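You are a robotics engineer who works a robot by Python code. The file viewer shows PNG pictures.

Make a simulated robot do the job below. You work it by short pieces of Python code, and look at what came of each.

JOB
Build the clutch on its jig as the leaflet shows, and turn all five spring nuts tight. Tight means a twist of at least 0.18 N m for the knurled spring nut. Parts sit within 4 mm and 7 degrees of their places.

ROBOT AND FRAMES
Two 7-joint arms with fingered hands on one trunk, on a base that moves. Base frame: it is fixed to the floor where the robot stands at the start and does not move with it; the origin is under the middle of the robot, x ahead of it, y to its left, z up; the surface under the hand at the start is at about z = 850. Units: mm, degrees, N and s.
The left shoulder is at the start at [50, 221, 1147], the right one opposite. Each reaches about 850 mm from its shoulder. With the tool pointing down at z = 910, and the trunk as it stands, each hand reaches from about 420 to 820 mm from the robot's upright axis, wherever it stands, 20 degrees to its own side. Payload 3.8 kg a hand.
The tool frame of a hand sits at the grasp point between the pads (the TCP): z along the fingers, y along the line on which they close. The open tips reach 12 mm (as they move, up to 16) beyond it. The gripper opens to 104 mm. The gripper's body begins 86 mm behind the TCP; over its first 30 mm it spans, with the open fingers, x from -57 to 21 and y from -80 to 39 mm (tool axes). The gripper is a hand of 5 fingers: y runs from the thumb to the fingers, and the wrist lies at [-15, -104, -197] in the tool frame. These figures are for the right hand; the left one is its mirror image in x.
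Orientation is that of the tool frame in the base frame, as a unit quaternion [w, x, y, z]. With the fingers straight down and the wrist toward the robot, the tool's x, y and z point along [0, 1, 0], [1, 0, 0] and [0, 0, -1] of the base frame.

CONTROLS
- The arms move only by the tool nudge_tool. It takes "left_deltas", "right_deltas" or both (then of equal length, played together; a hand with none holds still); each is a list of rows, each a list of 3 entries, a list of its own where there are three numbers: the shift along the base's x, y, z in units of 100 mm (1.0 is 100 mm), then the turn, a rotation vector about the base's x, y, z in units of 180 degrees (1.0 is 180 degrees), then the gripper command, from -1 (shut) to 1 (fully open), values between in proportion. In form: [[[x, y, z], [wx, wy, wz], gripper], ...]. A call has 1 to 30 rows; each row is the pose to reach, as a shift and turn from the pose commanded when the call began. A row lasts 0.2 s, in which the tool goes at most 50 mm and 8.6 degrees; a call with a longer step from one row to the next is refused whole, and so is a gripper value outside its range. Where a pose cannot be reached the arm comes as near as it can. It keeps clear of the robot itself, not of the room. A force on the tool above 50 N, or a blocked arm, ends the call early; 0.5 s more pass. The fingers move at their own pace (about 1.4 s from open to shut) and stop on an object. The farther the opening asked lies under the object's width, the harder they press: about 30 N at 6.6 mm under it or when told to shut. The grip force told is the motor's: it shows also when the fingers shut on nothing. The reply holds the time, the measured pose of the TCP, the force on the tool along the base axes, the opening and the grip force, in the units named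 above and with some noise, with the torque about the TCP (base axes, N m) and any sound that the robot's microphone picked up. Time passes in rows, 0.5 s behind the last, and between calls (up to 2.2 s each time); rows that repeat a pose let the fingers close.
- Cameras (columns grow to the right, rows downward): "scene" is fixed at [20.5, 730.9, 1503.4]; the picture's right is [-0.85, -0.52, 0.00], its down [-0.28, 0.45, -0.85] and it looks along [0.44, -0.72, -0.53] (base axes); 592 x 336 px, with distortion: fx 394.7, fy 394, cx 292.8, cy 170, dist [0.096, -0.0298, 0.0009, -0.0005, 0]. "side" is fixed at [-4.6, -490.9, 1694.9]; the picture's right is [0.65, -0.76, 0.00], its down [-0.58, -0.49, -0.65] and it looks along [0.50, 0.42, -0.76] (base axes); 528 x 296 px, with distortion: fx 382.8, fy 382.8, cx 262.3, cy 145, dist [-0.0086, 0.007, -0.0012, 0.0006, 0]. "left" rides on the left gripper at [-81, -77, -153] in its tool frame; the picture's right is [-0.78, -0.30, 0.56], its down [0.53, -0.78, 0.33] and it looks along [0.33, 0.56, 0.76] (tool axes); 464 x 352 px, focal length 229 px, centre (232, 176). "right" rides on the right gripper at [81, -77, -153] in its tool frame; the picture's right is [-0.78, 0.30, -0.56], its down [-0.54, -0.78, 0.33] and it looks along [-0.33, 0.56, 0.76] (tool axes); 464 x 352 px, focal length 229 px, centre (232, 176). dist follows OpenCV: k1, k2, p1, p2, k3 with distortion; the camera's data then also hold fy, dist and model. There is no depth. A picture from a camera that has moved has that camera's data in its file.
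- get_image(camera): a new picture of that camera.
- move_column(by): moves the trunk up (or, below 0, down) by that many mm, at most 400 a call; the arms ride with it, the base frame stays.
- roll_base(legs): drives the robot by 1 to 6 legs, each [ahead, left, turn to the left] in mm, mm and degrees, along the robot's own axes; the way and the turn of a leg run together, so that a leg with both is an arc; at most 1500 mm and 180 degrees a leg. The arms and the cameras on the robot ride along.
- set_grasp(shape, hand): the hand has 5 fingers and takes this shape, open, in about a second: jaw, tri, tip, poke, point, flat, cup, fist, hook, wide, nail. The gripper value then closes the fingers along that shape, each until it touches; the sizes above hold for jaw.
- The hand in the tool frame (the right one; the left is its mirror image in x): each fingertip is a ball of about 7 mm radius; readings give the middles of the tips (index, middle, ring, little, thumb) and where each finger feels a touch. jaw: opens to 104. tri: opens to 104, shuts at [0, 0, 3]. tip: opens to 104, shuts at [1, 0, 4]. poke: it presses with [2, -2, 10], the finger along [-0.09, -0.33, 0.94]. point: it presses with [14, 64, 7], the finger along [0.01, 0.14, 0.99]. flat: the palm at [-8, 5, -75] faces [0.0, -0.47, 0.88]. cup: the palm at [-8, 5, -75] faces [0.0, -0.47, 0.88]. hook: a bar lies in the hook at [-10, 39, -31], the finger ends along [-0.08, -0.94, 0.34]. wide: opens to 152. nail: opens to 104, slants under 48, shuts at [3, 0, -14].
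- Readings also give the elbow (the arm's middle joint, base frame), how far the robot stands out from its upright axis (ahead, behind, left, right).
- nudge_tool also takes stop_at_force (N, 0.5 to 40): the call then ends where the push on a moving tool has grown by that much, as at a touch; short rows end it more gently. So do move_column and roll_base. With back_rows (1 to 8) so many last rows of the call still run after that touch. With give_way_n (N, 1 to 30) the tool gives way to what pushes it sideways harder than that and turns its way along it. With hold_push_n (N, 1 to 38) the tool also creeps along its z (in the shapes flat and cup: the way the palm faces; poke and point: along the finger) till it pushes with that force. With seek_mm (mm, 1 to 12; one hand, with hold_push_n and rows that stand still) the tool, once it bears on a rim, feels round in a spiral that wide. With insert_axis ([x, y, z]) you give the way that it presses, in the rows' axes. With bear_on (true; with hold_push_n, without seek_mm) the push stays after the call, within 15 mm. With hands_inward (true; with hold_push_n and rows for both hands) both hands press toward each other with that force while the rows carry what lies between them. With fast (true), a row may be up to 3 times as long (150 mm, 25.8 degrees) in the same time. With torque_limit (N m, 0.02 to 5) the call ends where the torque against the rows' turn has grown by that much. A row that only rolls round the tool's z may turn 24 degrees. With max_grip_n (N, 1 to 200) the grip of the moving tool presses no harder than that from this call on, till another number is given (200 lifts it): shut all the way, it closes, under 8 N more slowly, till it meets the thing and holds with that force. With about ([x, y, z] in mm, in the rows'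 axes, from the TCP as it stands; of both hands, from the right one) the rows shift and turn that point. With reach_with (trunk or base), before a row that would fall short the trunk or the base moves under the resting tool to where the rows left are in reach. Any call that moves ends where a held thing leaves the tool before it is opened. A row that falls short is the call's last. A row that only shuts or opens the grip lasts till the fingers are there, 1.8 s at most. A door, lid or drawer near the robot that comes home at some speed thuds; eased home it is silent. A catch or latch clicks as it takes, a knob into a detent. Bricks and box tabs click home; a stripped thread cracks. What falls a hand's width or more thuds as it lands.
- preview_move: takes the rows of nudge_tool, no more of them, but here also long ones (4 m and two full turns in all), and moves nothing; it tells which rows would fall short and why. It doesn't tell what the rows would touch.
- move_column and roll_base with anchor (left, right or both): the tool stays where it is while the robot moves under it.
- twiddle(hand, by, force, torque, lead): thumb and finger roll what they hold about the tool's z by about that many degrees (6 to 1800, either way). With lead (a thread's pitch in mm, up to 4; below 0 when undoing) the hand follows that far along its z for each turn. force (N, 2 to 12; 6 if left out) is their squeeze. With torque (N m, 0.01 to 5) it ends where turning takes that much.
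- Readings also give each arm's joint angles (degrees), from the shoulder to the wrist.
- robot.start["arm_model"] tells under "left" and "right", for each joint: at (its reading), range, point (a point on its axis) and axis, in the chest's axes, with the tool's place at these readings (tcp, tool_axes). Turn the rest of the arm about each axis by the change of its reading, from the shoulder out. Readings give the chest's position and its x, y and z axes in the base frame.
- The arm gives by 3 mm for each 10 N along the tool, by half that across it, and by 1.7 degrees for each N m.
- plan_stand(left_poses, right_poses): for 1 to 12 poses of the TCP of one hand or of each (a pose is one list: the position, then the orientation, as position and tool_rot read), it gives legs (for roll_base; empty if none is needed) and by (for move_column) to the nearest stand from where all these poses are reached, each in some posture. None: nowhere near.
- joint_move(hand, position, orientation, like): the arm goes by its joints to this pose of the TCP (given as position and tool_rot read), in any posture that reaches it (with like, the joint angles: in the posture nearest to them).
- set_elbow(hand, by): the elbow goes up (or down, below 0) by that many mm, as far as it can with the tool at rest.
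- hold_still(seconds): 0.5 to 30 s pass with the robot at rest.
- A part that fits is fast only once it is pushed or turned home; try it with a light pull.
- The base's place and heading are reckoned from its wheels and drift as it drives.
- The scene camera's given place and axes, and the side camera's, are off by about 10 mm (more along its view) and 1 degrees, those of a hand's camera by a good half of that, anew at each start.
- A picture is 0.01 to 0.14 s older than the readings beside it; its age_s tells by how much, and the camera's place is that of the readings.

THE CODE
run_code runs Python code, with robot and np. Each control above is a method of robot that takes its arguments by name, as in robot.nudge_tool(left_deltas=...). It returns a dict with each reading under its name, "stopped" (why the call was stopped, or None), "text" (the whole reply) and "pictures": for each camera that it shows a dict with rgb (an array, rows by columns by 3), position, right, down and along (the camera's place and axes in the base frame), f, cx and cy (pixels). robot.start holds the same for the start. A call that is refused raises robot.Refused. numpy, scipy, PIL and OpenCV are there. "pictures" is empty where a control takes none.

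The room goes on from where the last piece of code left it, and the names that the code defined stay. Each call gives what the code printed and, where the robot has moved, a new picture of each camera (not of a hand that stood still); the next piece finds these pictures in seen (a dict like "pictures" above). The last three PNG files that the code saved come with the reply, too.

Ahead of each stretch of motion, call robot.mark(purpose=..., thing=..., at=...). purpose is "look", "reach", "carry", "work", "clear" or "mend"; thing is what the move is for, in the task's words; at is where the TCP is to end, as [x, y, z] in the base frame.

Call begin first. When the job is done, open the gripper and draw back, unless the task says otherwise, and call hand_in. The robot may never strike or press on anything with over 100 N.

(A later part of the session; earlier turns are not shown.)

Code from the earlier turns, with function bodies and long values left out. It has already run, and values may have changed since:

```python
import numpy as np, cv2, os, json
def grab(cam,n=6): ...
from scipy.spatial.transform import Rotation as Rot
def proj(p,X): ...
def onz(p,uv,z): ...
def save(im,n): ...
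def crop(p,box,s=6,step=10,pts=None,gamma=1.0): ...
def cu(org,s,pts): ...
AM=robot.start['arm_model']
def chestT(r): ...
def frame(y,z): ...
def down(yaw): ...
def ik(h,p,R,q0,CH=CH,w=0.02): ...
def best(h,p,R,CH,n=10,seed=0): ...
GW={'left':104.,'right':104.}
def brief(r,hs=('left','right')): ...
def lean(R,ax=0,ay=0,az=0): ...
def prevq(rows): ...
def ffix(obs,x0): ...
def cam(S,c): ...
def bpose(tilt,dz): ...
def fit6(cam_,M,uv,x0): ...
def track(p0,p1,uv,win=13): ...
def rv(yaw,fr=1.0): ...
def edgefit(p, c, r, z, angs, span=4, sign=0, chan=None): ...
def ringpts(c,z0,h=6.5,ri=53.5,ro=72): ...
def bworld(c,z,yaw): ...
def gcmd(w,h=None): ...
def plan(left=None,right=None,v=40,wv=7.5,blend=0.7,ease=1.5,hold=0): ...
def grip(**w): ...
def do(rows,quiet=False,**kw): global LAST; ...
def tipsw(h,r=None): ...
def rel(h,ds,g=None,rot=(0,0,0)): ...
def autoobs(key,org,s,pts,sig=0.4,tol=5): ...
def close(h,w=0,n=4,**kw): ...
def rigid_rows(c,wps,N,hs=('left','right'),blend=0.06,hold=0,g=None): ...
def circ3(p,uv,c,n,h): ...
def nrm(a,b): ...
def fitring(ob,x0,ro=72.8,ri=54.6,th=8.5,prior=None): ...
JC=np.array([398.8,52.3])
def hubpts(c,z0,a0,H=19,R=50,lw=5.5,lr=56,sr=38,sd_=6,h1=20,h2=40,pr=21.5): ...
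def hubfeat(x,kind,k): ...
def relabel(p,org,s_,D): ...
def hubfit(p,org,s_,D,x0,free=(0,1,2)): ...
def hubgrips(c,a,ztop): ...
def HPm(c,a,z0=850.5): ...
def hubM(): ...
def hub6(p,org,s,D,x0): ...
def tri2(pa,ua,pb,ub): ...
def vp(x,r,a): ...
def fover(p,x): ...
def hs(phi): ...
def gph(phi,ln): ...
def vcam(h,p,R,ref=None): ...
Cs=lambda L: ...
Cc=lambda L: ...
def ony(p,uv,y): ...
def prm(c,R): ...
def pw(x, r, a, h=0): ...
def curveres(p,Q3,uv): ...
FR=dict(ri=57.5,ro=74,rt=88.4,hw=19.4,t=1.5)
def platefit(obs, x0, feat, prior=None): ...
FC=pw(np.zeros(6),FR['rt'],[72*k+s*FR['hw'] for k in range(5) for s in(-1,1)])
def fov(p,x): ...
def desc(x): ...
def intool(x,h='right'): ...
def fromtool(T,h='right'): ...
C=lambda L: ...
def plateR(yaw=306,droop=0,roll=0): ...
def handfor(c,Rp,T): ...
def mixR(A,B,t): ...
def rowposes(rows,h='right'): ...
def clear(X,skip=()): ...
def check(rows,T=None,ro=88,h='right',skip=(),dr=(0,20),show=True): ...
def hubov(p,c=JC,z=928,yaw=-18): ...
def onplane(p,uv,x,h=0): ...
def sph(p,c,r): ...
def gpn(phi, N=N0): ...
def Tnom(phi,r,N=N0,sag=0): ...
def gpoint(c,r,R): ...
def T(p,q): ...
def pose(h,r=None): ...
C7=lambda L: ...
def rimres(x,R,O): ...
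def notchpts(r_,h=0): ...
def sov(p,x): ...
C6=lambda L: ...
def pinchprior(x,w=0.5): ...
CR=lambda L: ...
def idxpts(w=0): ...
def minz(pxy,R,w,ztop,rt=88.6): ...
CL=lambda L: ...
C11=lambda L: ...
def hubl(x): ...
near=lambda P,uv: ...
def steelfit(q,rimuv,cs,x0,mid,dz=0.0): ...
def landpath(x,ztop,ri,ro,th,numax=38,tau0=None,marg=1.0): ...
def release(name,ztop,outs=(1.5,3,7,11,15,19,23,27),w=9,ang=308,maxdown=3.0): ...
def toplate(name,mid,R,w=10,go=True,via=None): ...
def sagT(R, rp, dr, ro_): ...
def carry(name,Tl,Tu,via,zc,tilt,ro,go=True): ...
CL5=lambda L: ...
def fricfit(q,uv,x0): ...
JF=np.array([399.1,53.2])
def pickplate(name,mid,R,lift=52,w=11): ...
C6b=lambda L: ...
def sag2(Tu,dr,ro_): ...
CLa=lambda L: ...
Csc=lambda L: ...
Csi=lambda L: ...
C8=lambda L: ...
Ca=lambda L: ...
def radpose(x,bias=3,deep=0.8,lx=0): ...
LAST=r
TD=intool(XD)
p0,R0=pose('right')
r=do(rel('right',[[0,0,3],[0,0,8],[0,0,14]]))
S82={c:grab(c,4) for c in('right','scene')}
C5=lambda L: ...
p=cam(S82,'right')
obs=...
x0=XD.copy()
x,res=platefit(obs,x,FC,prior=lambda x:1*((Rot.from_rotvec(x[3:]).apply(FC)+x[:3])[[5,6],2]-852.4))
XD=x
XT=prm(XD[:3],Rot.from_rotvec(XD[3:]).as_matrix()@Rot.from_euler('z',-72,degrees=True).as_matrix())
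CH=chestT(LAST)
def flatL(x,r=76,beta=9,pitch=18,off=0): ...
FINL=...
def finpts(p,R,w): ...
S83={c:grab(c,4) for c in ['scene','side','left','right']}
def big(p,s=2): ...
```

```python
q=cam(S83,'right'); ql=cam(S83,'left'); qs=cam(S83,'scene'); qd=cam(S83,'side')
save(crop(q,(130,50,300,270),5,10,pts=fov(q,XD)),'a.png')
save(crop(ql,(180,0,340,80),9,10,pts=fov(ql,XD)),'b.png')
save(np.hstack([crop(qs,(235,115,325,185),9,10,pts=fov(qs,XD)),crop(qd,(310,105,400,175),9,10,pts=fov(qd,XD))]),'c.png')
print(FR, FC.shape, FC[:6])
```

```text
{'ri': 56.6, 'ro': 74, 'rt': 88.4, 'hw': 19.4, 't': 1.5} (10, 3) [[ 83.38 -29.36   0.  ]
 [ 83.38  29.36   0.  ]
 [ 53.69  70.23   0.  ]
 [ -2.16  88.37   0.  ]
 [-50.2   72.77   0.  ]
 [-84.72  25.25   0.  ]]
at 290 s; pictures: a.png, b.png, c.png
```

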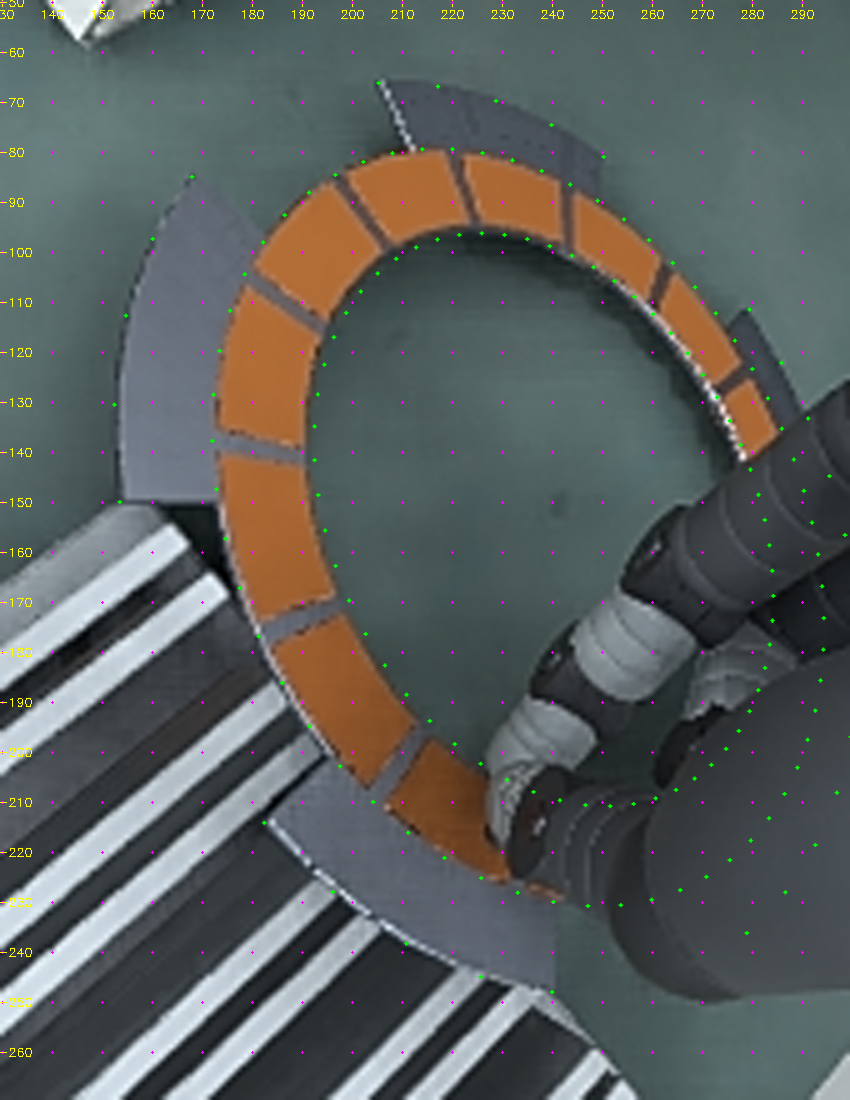

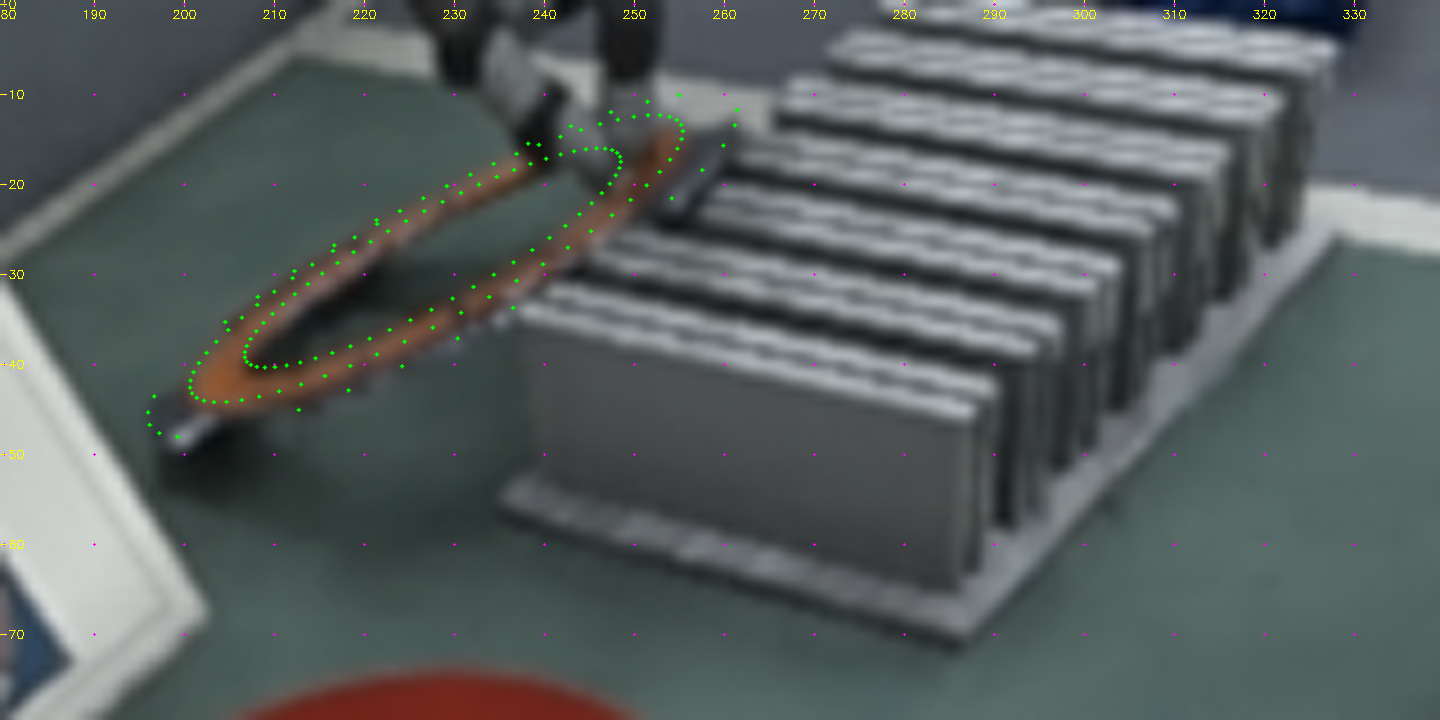

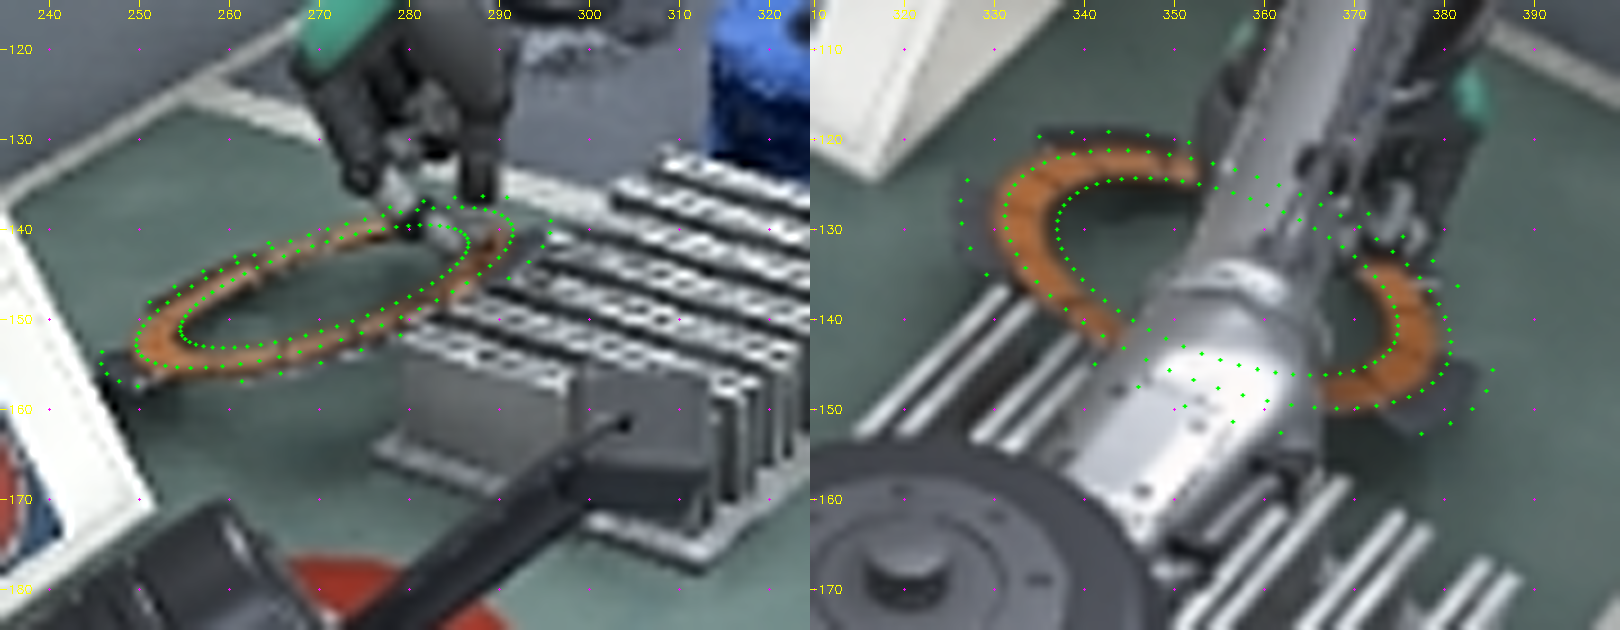

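```python
CH=chestT(LAST)
def allsol(h,p,R,CH,n=40,seed=0):
    rg=np.array(AM[h]['range']); rs=np.random.RandomState(seed); out=[]
    for i in range(n):
        q0=rg[:,0]+(rg[:,1]-rg[:,0])*(0.1+0.8*rs.rand(7))
        q,e,pts=ik(h,np.array(p,float),R,q0,CH)
        if e<1: out.append((np.minimum(q-rg[:,0],rg[:,1]-q).min(),q,pts))
    out.sort(key=lambda o:-o[0]); return out
def shiftCH(dx=0,dy=0,dz=0):
    C=CH.copy(); C[:3,3]+=[dx,dy,dz]; return C
pP,RP=flatL(XT,74,0,10,off=-4)
print(np.round(pP,1),np.round(RP,2))
for o in allsol('left',pP,RP,CH)[:8]: print(round(o[0]),np.round(o[1]),np.round(o[2][3]))
for dx in (0,-60,-110):
  for yaw in (90,162):
    for nu in (0,20,35):
        x=prm([*JC,950],plateR(yaw,0)); p,R=flatL(x,76,0,nu)
        s=allsol('left',p,R,shiftCH(dx),24)
        print(dx,yaw,nu,len(s),[(round(o[0]),np.round(o[1]).astype(int).tolist(),np.round(o[2][3]).astype(int).tolist()) for o in s[:1]])
```

```text
[ 696.3 -148.2  894.1] [[-0.76 -0.42  0.5 ]
 [-0.59  0.13 -0.79]
 [ 0.27 -0.9  -0.35]]
14 [ 87.  -9. -82.  25. -77.  59. -22.] [ 345.  144. 1101.]
14 [ 91.  -9. -98.  25. -60.  56. -23.] [ 347.  144. 1111.]
14 [ 86.  -9. -80.  25. -80.  60. -22.] [ 345.  144. 1099.]
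13 [ 85. -10. -74.  25. -86.  61. -21.] [ 344.  143. 1095.]
10 [ 79. -13. -44.  25.  63. -68. 157.] [ 337.  132. 1079.]
10 [  78.  -13.  -43.   25. -118.   68.  -23.] [ 337.  132. 1078.]
6 [ 76. -17. -26.  25.  45. -71. 155.] [ 332.  122. 1074.]
5 [ 76. -18. -21.  25.  41. -71. 154.] [ 331.  120. 1073.]
0 90 0 14 [(21, [11, 73, -14, 123, 117, -63, 114], [101, 498, 1060])]
0 90 20 14 [(16, [62, 79, -59, 128, 106, -67, 133], [140, 503, 1117])]
0 90 35 13 [(14, [-44, 112, 49, 130, 109, -63, 142], [180, 483, 1216])]
0 162 0 0 []
0 162 20 0 []
0 162 35 0 []
-60 90 0 19 [(34, [28, 60, -23, 110, 110, -73, 116], [88, 466, 1012])]
-60 90 20 14 [(29, [47, 61, -36, 115, -83, 82, -48], [123, 468, 1044])]
-60 90 35 14 [(22, [61, 58, -48, 117, -91, 93, -38], [158, 456, 1062])]
-60 162 0 0 []
-60 162 20 0 []
-60 162 35 0 []
-110 90 0 20 [(44, [48, 59, -43, 98, -65, 71, -68], [82, 460, 1037])]
-110 90 20 14 [(34, [61, 57, -50, 103, -81, 81, -52], [109, 454, 1060])]
-110 90 35 15 [(23, [69, 52, -55, 104, -91, 92, -43], [138, 437, 1071])]
-110 162 0 0 []
-110 162 20 0 []
-110 162 35 13 [(9, [96, 48, -88, 135, 73, -85, -111], [172, 419, 1144])]
at 290 s; pictures: none, as the robot has not moved
```

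```python
Rp=Rot.from_rotvec(XT[3:]).as_matrix(); uT=Rp[:,0]
pl,Rl=pose('left'); pr,Rr=pose('right')
print(np.degrees((Rot.from_matrix(RP@Rl.T)).magnitude()))
pPre=pP+48*uT+[0,0,3]
gw=GW['left']; GW['left']=104
wl=[([470,185,1030],mixR(Rl,RP,0.35),70),([590,50,1010],mixR(Rl,RP,0.8),40),(pPre+[-32,45,32],RP,30),(pPre,RP,30,25)]
rowsL=plan(left=wl,v=40,wv=7.5,blend=0.9,ease=2); GW['left']=gw
prevq(rowsL); 
w=check(rowsL,h='left')
q=np.array(LAST['left_joint angles'])
for i,(p,R) in enumerate(rowposes(rowsL,'left')):
    q,e,pts=ik('left',p,R,q,CH)
    if i%3==0 or i==len(rowsL['left_deltas'])-1: print(i,np.round(p),np.round(q),round(e,1),np.round(pts[3]),np.round(pts[5]))
```

```text
160.84429711708566
[26] ['every row is in reach']
{('hand', 'leaflet'): (8, 25, 0), ('hand', 'bench'): (19, 25, 6)}
0 [391. 203. 994.] [102.  93. -92. 128. 118. -54.   3.] 0.0 [  79.  514. 1150.] [ 364.  350. 1162.]
3 [ 421.  196. 1008.] [102.  88. -91. 123. 116. -56.  26.] 0.0 [ 105.  511. 1153.] [ 390.  347. 1171.]
6 [ 454.  189. 1023.] [104.  83. -91. 118. 114. -58.  50.] 0.0 [ 132.  506. 1156.] [ 416.  342. 1181.]
9 [ 489.  164. 1027.] [105.  75. -92. 113. 111. -59.  76.] 0.0 [ 168.  496. 1161.] [ 444.  317. 1183.]
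12 [ 526.  122. 1021.] [105.  66. -94. 108. 109. -58. 103.] 0.0 [ 213.  474. 1167.] [ 473.  273. 1177.]
15 [ 563.   80. 1014.] [106.  55. -96. 102. 109. -57. 128.] 0.0 [ 256.  443. 1174.] [ 504.  227. 1173.]
18 [599.  26. 994.] [105.  43. -99.  92. 110. -55. 152.] 0.0 [ 300.  396. 1175.] [ 536.  167. 1156.]
21 [633. -52. 946.] [ 103.   25. -105.   77.  116.  -48.  171.] 0.1 [ 343.  317. 1170.] [ 568.   84. 1112.]
24 [ 666. -105.  909.] [  99.    9. -108.   57.  124.  -47.  168.] 0.0 [ 359.  239. 1149.] [ 601.   28. 1076.]
25 [ 669. -110.  906.] [  99.    8. -108.   55.  124.  -47.  167.] 0.2 [ 359.  232. 1146.] [ 604.   24. 1073.]
at 290 s; pictures: scene, side
```

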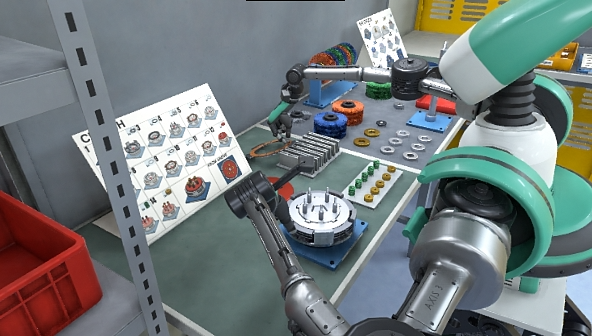

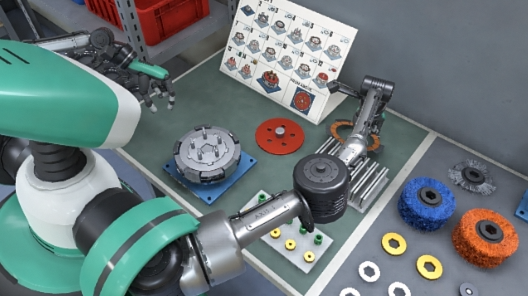

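```python
ref=(cam(S83,'right'),)+pose('right')
for p,yaw,ax in [((560,-270,975),40,-10),((570,-280,965),35,-15),((580,-270,965),30,-10),((560,-260,965),30,-20)]:
    R=lean(down(yaw),ax=ax); c=vcam('right',np.array(p,float),R,ref)
    b=best('right',p,R,CH,6)
    print(p,yaw,ax,'z',np.round(R[:,2],2),'cam',np.round(c['position']),'uv',np.round(proj(c,np.array([pP,pPre,XT[:3]]))).tolist(),round(b[0]),np.round(b[1]))
```

```text
(560, -270, 975) 40 -10 z [ 0.13  0.11 -0.98] cam [ 435. -276. 1106.] uv [[224.0, 131.0], [204.0, 105.0], [253.0, 167.0]] 39 [ 38.  53. -12. 105.  77. -73. -17.]
(570, -280, 965) 35 -15 z [ 0.21  0.15 -0.97] cam [ 436. -281. 1087.] uv [[204.0, 125.0], [181.0, 99.0], [237.0, 161.0]] 38 [ 31.  53.  -7. 106.  74. -66. -16.]
(580, -270, 965) 30 -10 z [ 0.15  0.09 -0.98] cam [ 456. -254. 1096.] uv [[201.0, 118.0], [174.0, 91.0], [237.0, 153.0]] 39 [ 39.  53. -16. 105.  67. -69.  -6.]
(560, -260, 965) 30 -20 z [ 0.3   0.17 -0.94] cam [ 417. -254. 1077.] uv [[201.0, 138.0], [177.0, 114.0], [234.0, 171.0]] 29 [ 22.  53.  -3. 115.  67. -59.  -7.]
at 290 s; pictures: none, as the robot has not moved
```

```python
robot.mark(purpose='mend',thing='fallen friction plate',at=pPre.tolist())
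LAST=robot.set_grasp(shape='tri',hand='left'); GW['left']=104; print(LAST['left_fingertips'],LAST['left_width'])
pl,Rl=pose('left'); pr,Rr=pose('right'); GW['right']=6
wl=[([470,185,1030],mixR(Rl,RP,0.35),70),([590,50,1010],mixR(Rl,RP,0.78),40),(pPre+[-32,45,34],mixR(Rl,RP,0.97),32),(pPre+[0,0,2],RP,32,25)]
Ro=lean(down(30),ax=-12)
wr=[(pr+[4,2,38],Rr,12,25),([630,-255,972],mixR(Rr,Ro,0.5),35),([575,-270,965],Ro,45),([575,-270,965.1],Ro,45,0.012)]
rows=plan(left=wl,right=wr,v=40,wv=7.5,blend=0.9,ease=2)
print([np.round(p).tolist() for p,R in rowposes(rows,'right')][::2]); prevq(rows); check(rows,h='left'); check(rows,h='right')
r=do(rows,max_grip_n=200)
print(r['left_fingertips'])
```

```text
[[-6.8, 57.0, 2.8], [10.3, 53.9, 4.9], [24.9, -7.9, -56.4], [36.1, -9.3, -61.6], [0.3, -59.4, 0.9]] 96.3
[[685.0, -236.0, 915.0], [682.0, -237.0, 938.0], [664.0, -243.0, 957.0], [636.0, -252.0, 967.0], [607.0, -261.0, 968.0], [585.0, -267.0, 966.0], [576.0, -270.0, 965.0], [575.0, -270.0, 965.0], [575.0, -270.0, 965.0], [575.0, -270.0, 965.0], [575.0, -270.0, 965.0], [575.0, -270.0, 965.0], [575.0, -270.0, 965.0]]
[26, 26] ['every row is in reach']
{('hand', 'leaflet'): (8, 25, 0), ('hand', 'bench'): (21, 25, 6)}
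{('hand', 'rack'): (10, 0, 14), ('hand', 'leaflet'): (-37, 0, 5)}
t 297.0 stopped: None
  left [ 668.2 -109.5  907.7] z [ 0.49 -0.79 -0.35] y [-0.42  0.14 -0.9 ] F [-0.2, 0.2, 0.4] M [0.01, 0.02, -0.01] w 31.4 gf 0.1 q [ 94   9 -99  56 114 -51 170]
  right [ 575.2 -271.5  963.9] z [ 0.18  0.11 -0.98] y [0.85 0.49 0.21] F [0.4, -0.4, -0.2] M [0.0, 0.0, 0.01] w 43.9 gf 0.1 q [101  76 -96 108  88 -38   2]
  > left joints allow a turn about the tool's z of: [40.0, -50.0]
  > right joints allow a turn about the tool's z of: [160.0, -160.0]
[[-8.9, 23.8, 3.8], [9.0, 22.6, 4.4], [24.7, -7.1, -55.2], [36.6, -7.8, -61.6], [-0.2, -24.0, 3.4]]
at 297 s; pictures: scene, right, left, side
```

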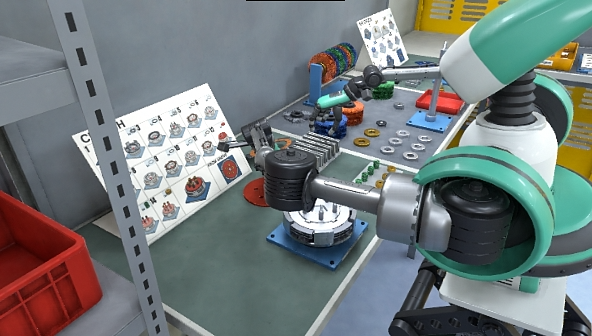

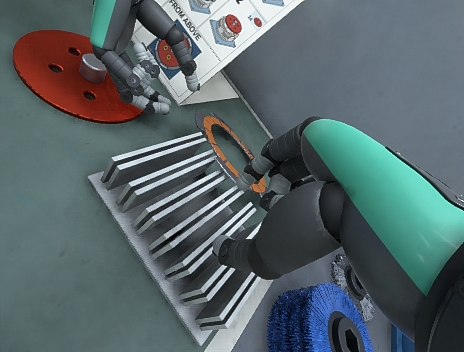

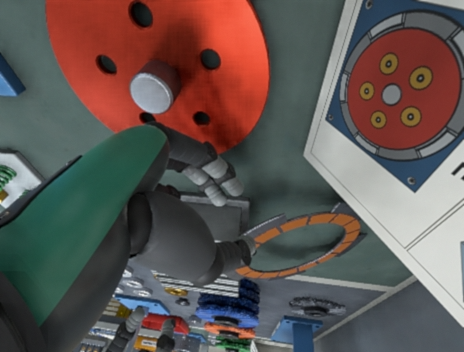

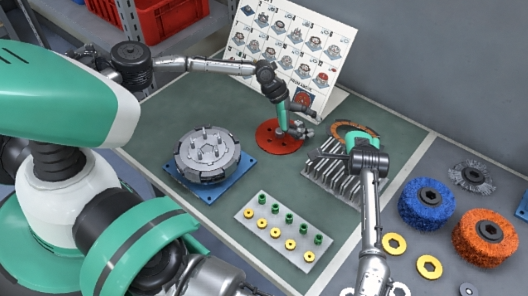

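```python
S84={c:grab(c,6) for c in ['left','right']}
ql=cam(S84,'left'); q=cam(S84,'right')
tp=tipsw('left')[[0,1,4]]
save(crop(ql,(180,150,380,300),6,10,pts=np.vstack([fov(ql,XD),proj(ql,tp)])),'a.png')
save(crop(q,(130,50,290,210),6,10,pts=np.vstack([fov(q,XD),proj(q,tp)])),'b.png')
```

```text
at 297 s; pictures: a.png, b.png
```

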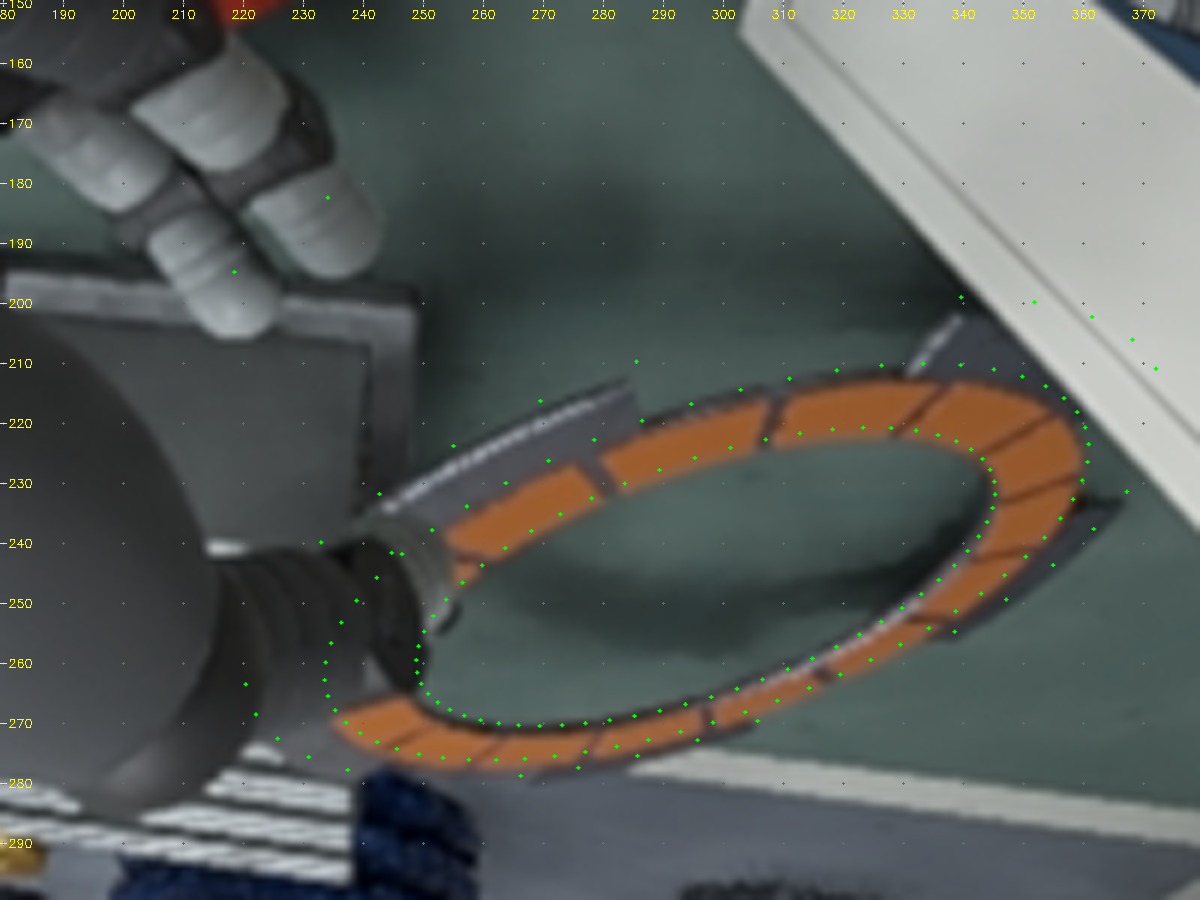

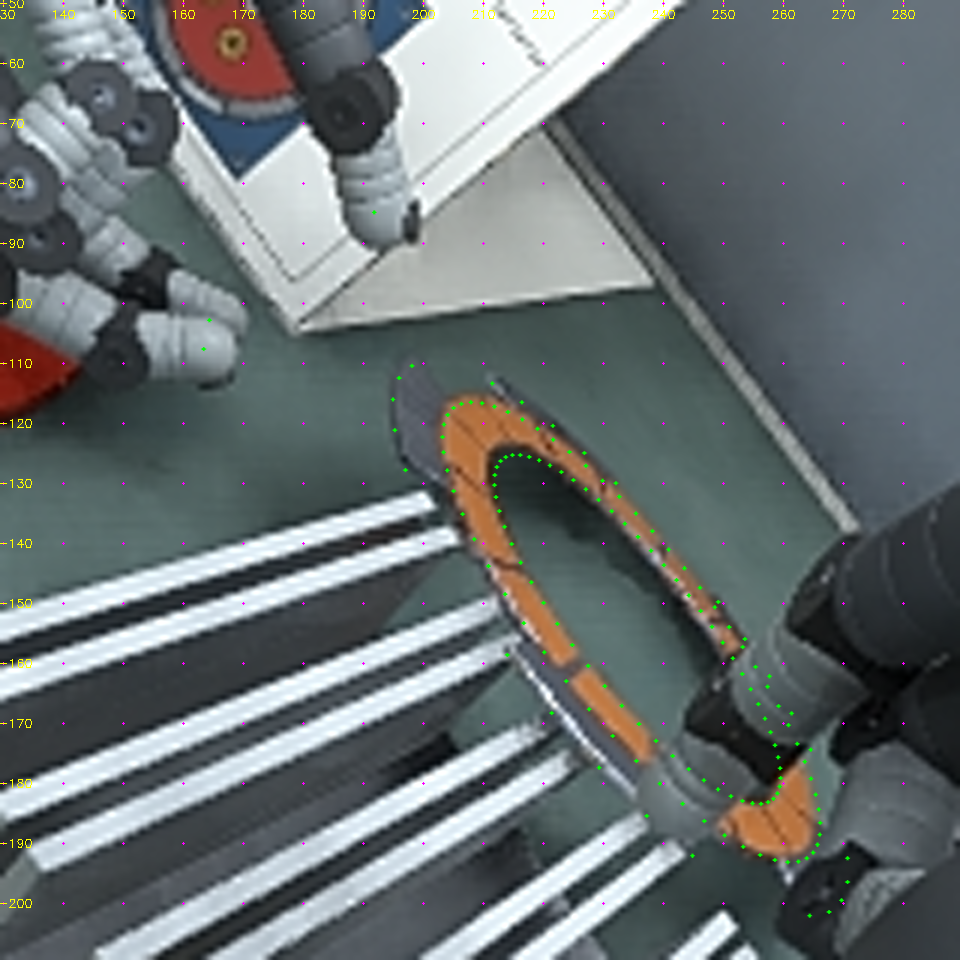

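```python
q83=cam(S83,'right')
obs=[(ql,'c',np.array([[244,234],[284,213],[339,202.5],[367,233],[338,256]],float)),(q,'c',np.array([[198.3,109],[197,128]],float)),(q83,'c',np.array([[168.3,85.5],[154,149.3],[206,66],[250,81.5],[278.5,111.5],[183.5,214],[240,247]],float))]
XT2,res=platefit(obs,XT,FC); print(desc(XT2)); print(res)
for off in (-2,-4):
    pP,RP2=flatL(XT2,75,0,10,off=off); print(np.round(pP,1),np.round(RP2,2))
    X,rr=finpts(pP,RP2,32)
    box=lambda X,lo,hi: np.linalg.norm(np.maximum(np.maximum(np.array(lo)-X,X-np.array(hi)),0),axis=1)
    print('rack',np.round(box(X,(545,-352,800),(672,-165,902))-rr),'bench',np.round(X[:,2]-rr-851))
    print(np.round(best('left',pP,RP2,chestT(LAST),6)[1]))
print(np.round(pw(XT2,88.4,np.array([72-19.4,72,72+19.4,144-19.4,144+19.4,216-19.4,216+19.4]),-1),1))
```

```text
c [ 736.4 -213.3  880.6] rel [ 337.6 -265.6] yaw 124.9 droop 11.1 roll 15.6 n [0.33 0.   0.94]
[-11.2   6.8   1.5  -2.2   0.7  -2.4   0.1  -0.8   0.3  -0.7   0.3   1.2   0.5  -0.3   0.1  -0.7  -0.1   0.8  -0.2   0.    0.8  -0.6   1.4   0.1  -0.8   0.6   0.2   1.5]
[ 694.2 -149.1  895.7] [[-0.76 -0.42  0.49]
 [-0.59  0.14 -0.79]
 [ 0.27 -0.9  -0.35]]
rack [ 20.  23.  39.  73.   4.  11.  29.  65.  18.  32.  55.  22.  50.  62. 177. 164.] bench [ 14.  10.   9.  31.  19.  14.  13.  36.  39.  66.  42.  51.  50.  42. 120. 157.]
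[ 84.  -8. -74.  28. -87.  61. -20.]
[ 695.7 -147.9  895.1] [[-0.76 -0.42  0.49]
 [-0.59  0.14 -0.79]
 [ 0.27 -0.9  -0.35]]
rack [ 22.  25.  40.  74.   6.  12.  30.  66.  20.  32.  56.  23.  51.  63. 178. 165.] bench [ 14.   9.   8.  31.  18.  14.  12.  36.  39.  65.  41.  51.  49.  41. 119. 156.]
[ 85.  -9. -74.  26. -86.  61. -21.]
[[ 652.6 -211.7  908.9]
 [ 656.9 -241.1  907.5]
 [ 670.2 -267.4  903. ]
 [ 709.  -296.8  889.6]
 [ 764.4 -296.5  870.1]
 [ 802.7 -266.5  856.5]
 [ 819.4 -210.6  850.4]]
at 297 s; pictures: none, as the robot has not moved
```

```python
pP,RP=flatL(XT2,75,0,10,off=-4)
robot.mark(purpose='mend',thing='fallen friction plate',at=pP.tolist())
rows=plan(left=[(pP+14*uT+[0,0,1.5],RP,28,10),(pP+[0,0,0.5],RP,22,6)],blend=0.5,ease=1.5); prevq(rows)
r=do(rows,stop_at_force=4); print(r['left_fingertips'])
S85={c:grab(c,4) for c in ['left','right']}
ql=cam(S85,'left'); q=cam(S85,'right')
tp=tipsw('left')[[0,1,4]]
print(np.round((tp-XT2[:3])@Rot.from_rotvec(XT2[3:]).as_matrix(),1))
save(crop(ql,(180,140,400,300),5,10,pts=np.vstack([fov(ql,XT2),proj(ql,tp)])),'a.png')
save(crop(q,(130,50,290,210),6,10,pts=np.vstack([fov(q,XT2),proj(q,tp)])),'b.png')
```

```text
[8] ['every row is in reach']
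t 299.8 stopped: None
  left [ 695.9 -148.5  895.2] z [ 0.49 -0.8  -0.35] y [-0.43  0.13 -0.89] F [0.4, -0.6, -0.2] M [-0.01, 0.02, 0.02] w 22.5 gf 0.0 q [ 90  -9 -94  24 117 -58 156]
  > left joints allow a turn about the tool's z of: [40.0, 0.0]
[[-8.8, 18.3, 4.1], [8.8, 17.6, 4.3], [24.7, -7.1, -55.2], [36.6, -7.8, -61.6], [-0.6, -19.3, 2.6]]
[[ 76.8 -12.4 -18.1]
 [ 76.5   5.1 -17.3]
 [ 71.8  -4.4  19.2]]
at 300 s; pictures: scene, left, side, a.png, b.png
```

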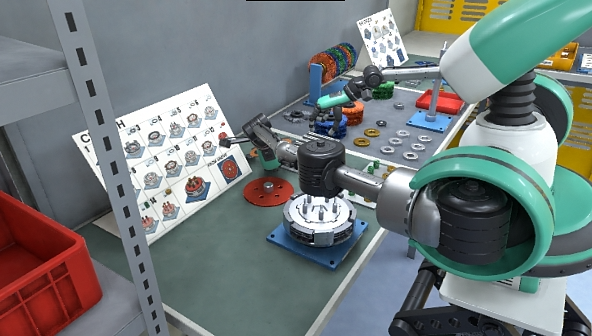

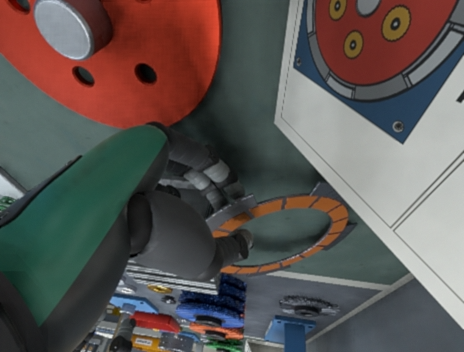

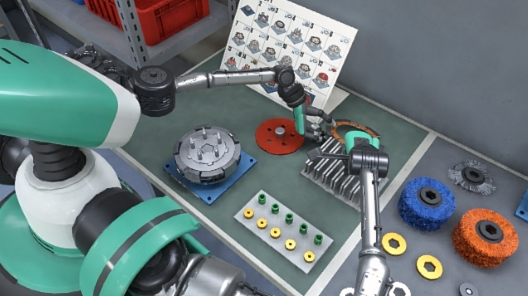

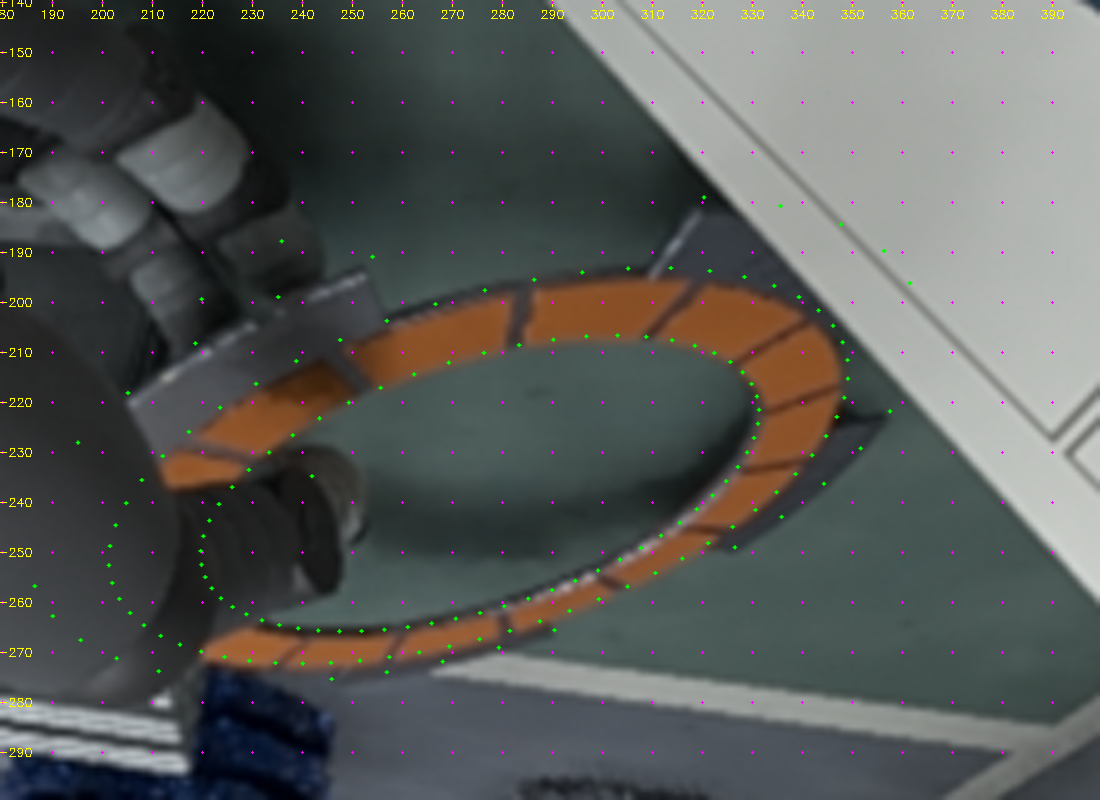

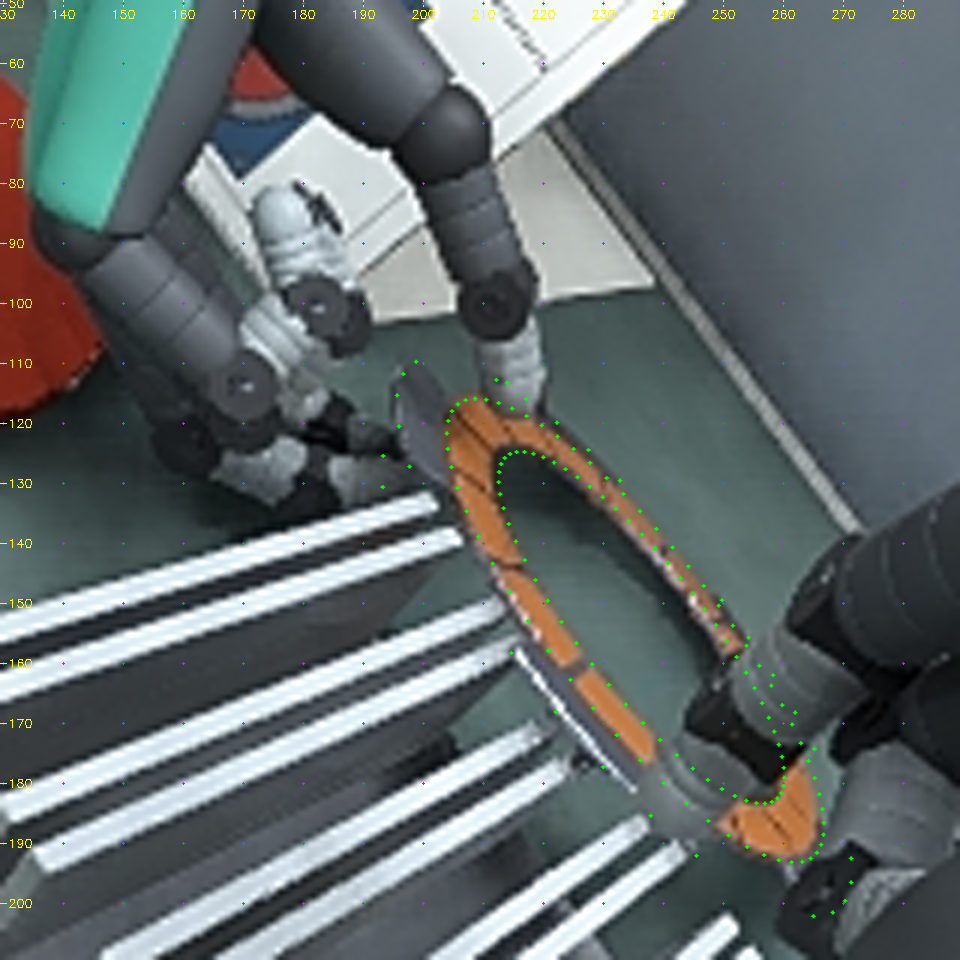

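```python
r=close('left',0,5,max_grip_n=7); print(r['left_fingertips'])
tp=tipsw('left')[[0,1,4]]
print(np.round((tp-XT2[:3])@Rot.from_rotvec(XT2[3:]).as_matrix(),1))
S86={c:grab(c,4) for c in ['left','right']}
ql=cam(S86,'left'); q=cam(S86,'right')
save(crop(ql,(180,140,400,300),5,10,pts=np.vstack([fov(ql,XT2),proj(ql,tp)])),'a.png')
save(crop(q,(130,50,290,210),6,10,pts=np.vstack([fov(q,XT2),proj(q,tp)])),'b.png')
```

```text
t 301.9 stopped: None
  left [ 696.  -148.5  895.1] z [ 0.49 -0.8  -0.35] y [-0.43  0.13 -0.89] F [0.7, 0.7, 1.1] M [0.02, 0.0, 0.01] w 0.0 gf 7.2 q [ 90  -9 -94  24 117 -58 156]
  > left_mean force: [0.03, 0.21, 0.01]
  > left_touch: [[-9.7, -1.6, 3.3], [9.0, 0.5, 2.6], -, -, [-0.1, -4.5, 3.1]]
  > right_mean force: [0.04, 0.25, 0.05]
  > left joints allow a turn about the tool's z of: [40.0, 0.0]
[[-10.0, 3.1, 3.5], [9.0, 5.1, 2.9], [24.8, -5.7, -63.1], [36.2, -6.5, -68.2], [-0.1, -8.8, 3.4]]
[[ 74.6 -13.8  -3.1]
 [ 75.7   5.2  -4.8]
 [ 72.7  -4.    8.7]]
at 302 s; pictures: scene, left, side, a.png, b.png
```

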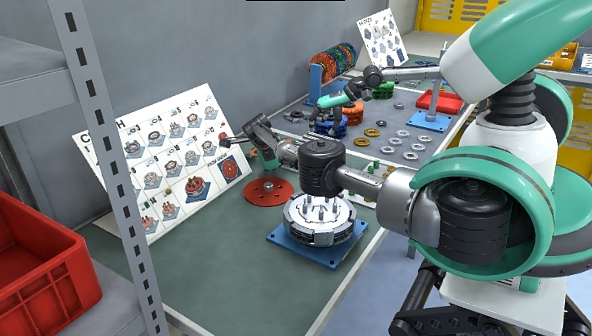

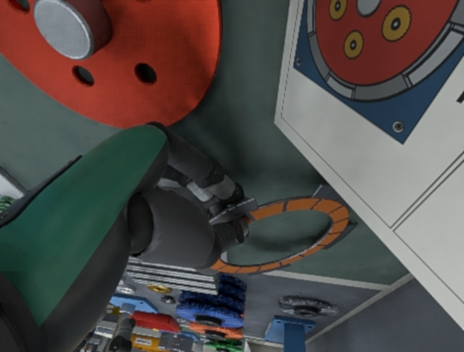

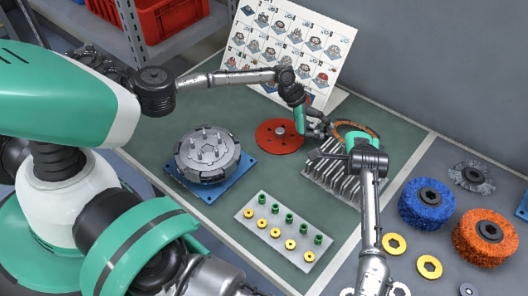

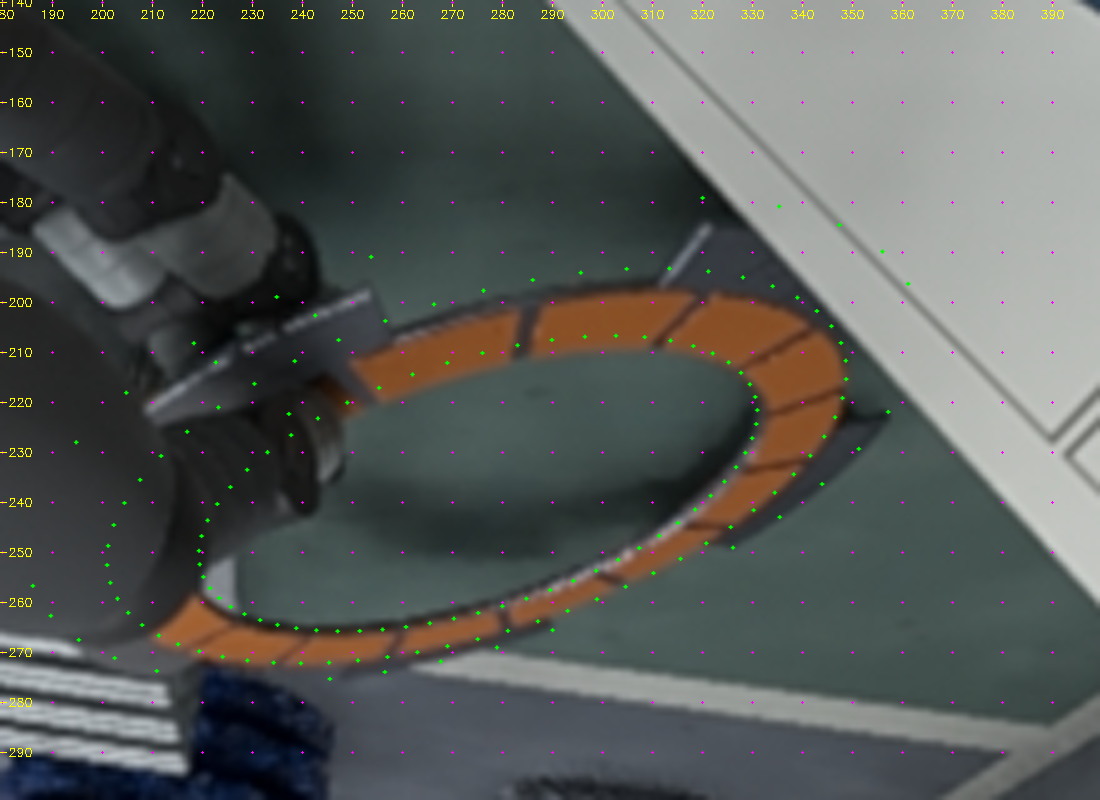

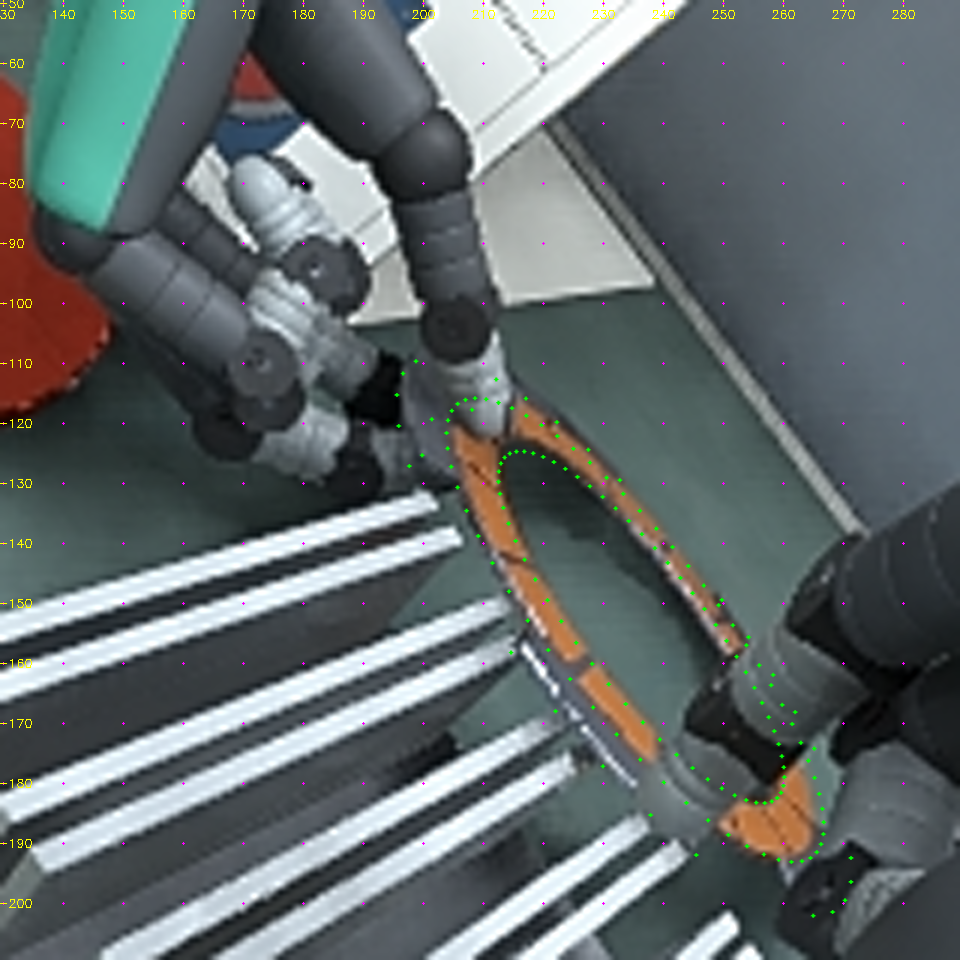

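```python
r=close('left',0,3,max_grip_n=30); print(r['left_fingertips'])
tp=tipsw('left')[[0,1,4]]
print(np.round((tp-XT2[:3])@Rot.from_rotvec(XT2[3:]).as_matrix(),1))
S87={c:grab(c,4) for c in ['left','right']}
ql=cam(S87,'left'); q=cam(S87,'right')
save(crop(ql,(180,140,400,300),5,10,pts=np.vstack([fov(ql,XT2),proj(ql,tp)])),'a.png')
save(crop(q,(130,50,290,210),6,10,pts=np.vstack([fov(q,XT2),proj(q,tp)])),'b.png')
```

```text
t 302.6 stopped: None
  left [ 696.1 -148.5  895. ] z [ 0.49 -0.8  -0.35] y [-0.43  0.13 -0.89] F [0.1, 0.3, 0.1] M [0.0, 0.02, 0.01] w 0.0 gf 29.9 q [ 90  -9 -94  24 117 -58 156]
  > left_mean force: [0.53, 0.08, -0.15]
  > left_touch: [[-8.2, 0.2, 4.1], [9.1, 0.9, 2.0], -, -, [0.1, -2.4, 3.3]]
  > right_mean force: [0.05, 0.08, -0.16]
  > left joints allow a turn about the tool's z of: [40.0, 0.0]
[[-8.3, 4.2, 3.9], [9.0, 5.1, 2.9], [24.9, -5.1, -64.7], [36.8, -5.4, -70.6], [-0.1, -7.2, 1.7]]
[[ 74.4 -12.2  -4.3]
 [ 75.6   5.1  -4.9]
 [ 74.6  -4.1   7.3]]
at 303 s; pictures: scene, side, a.png, b.png
```

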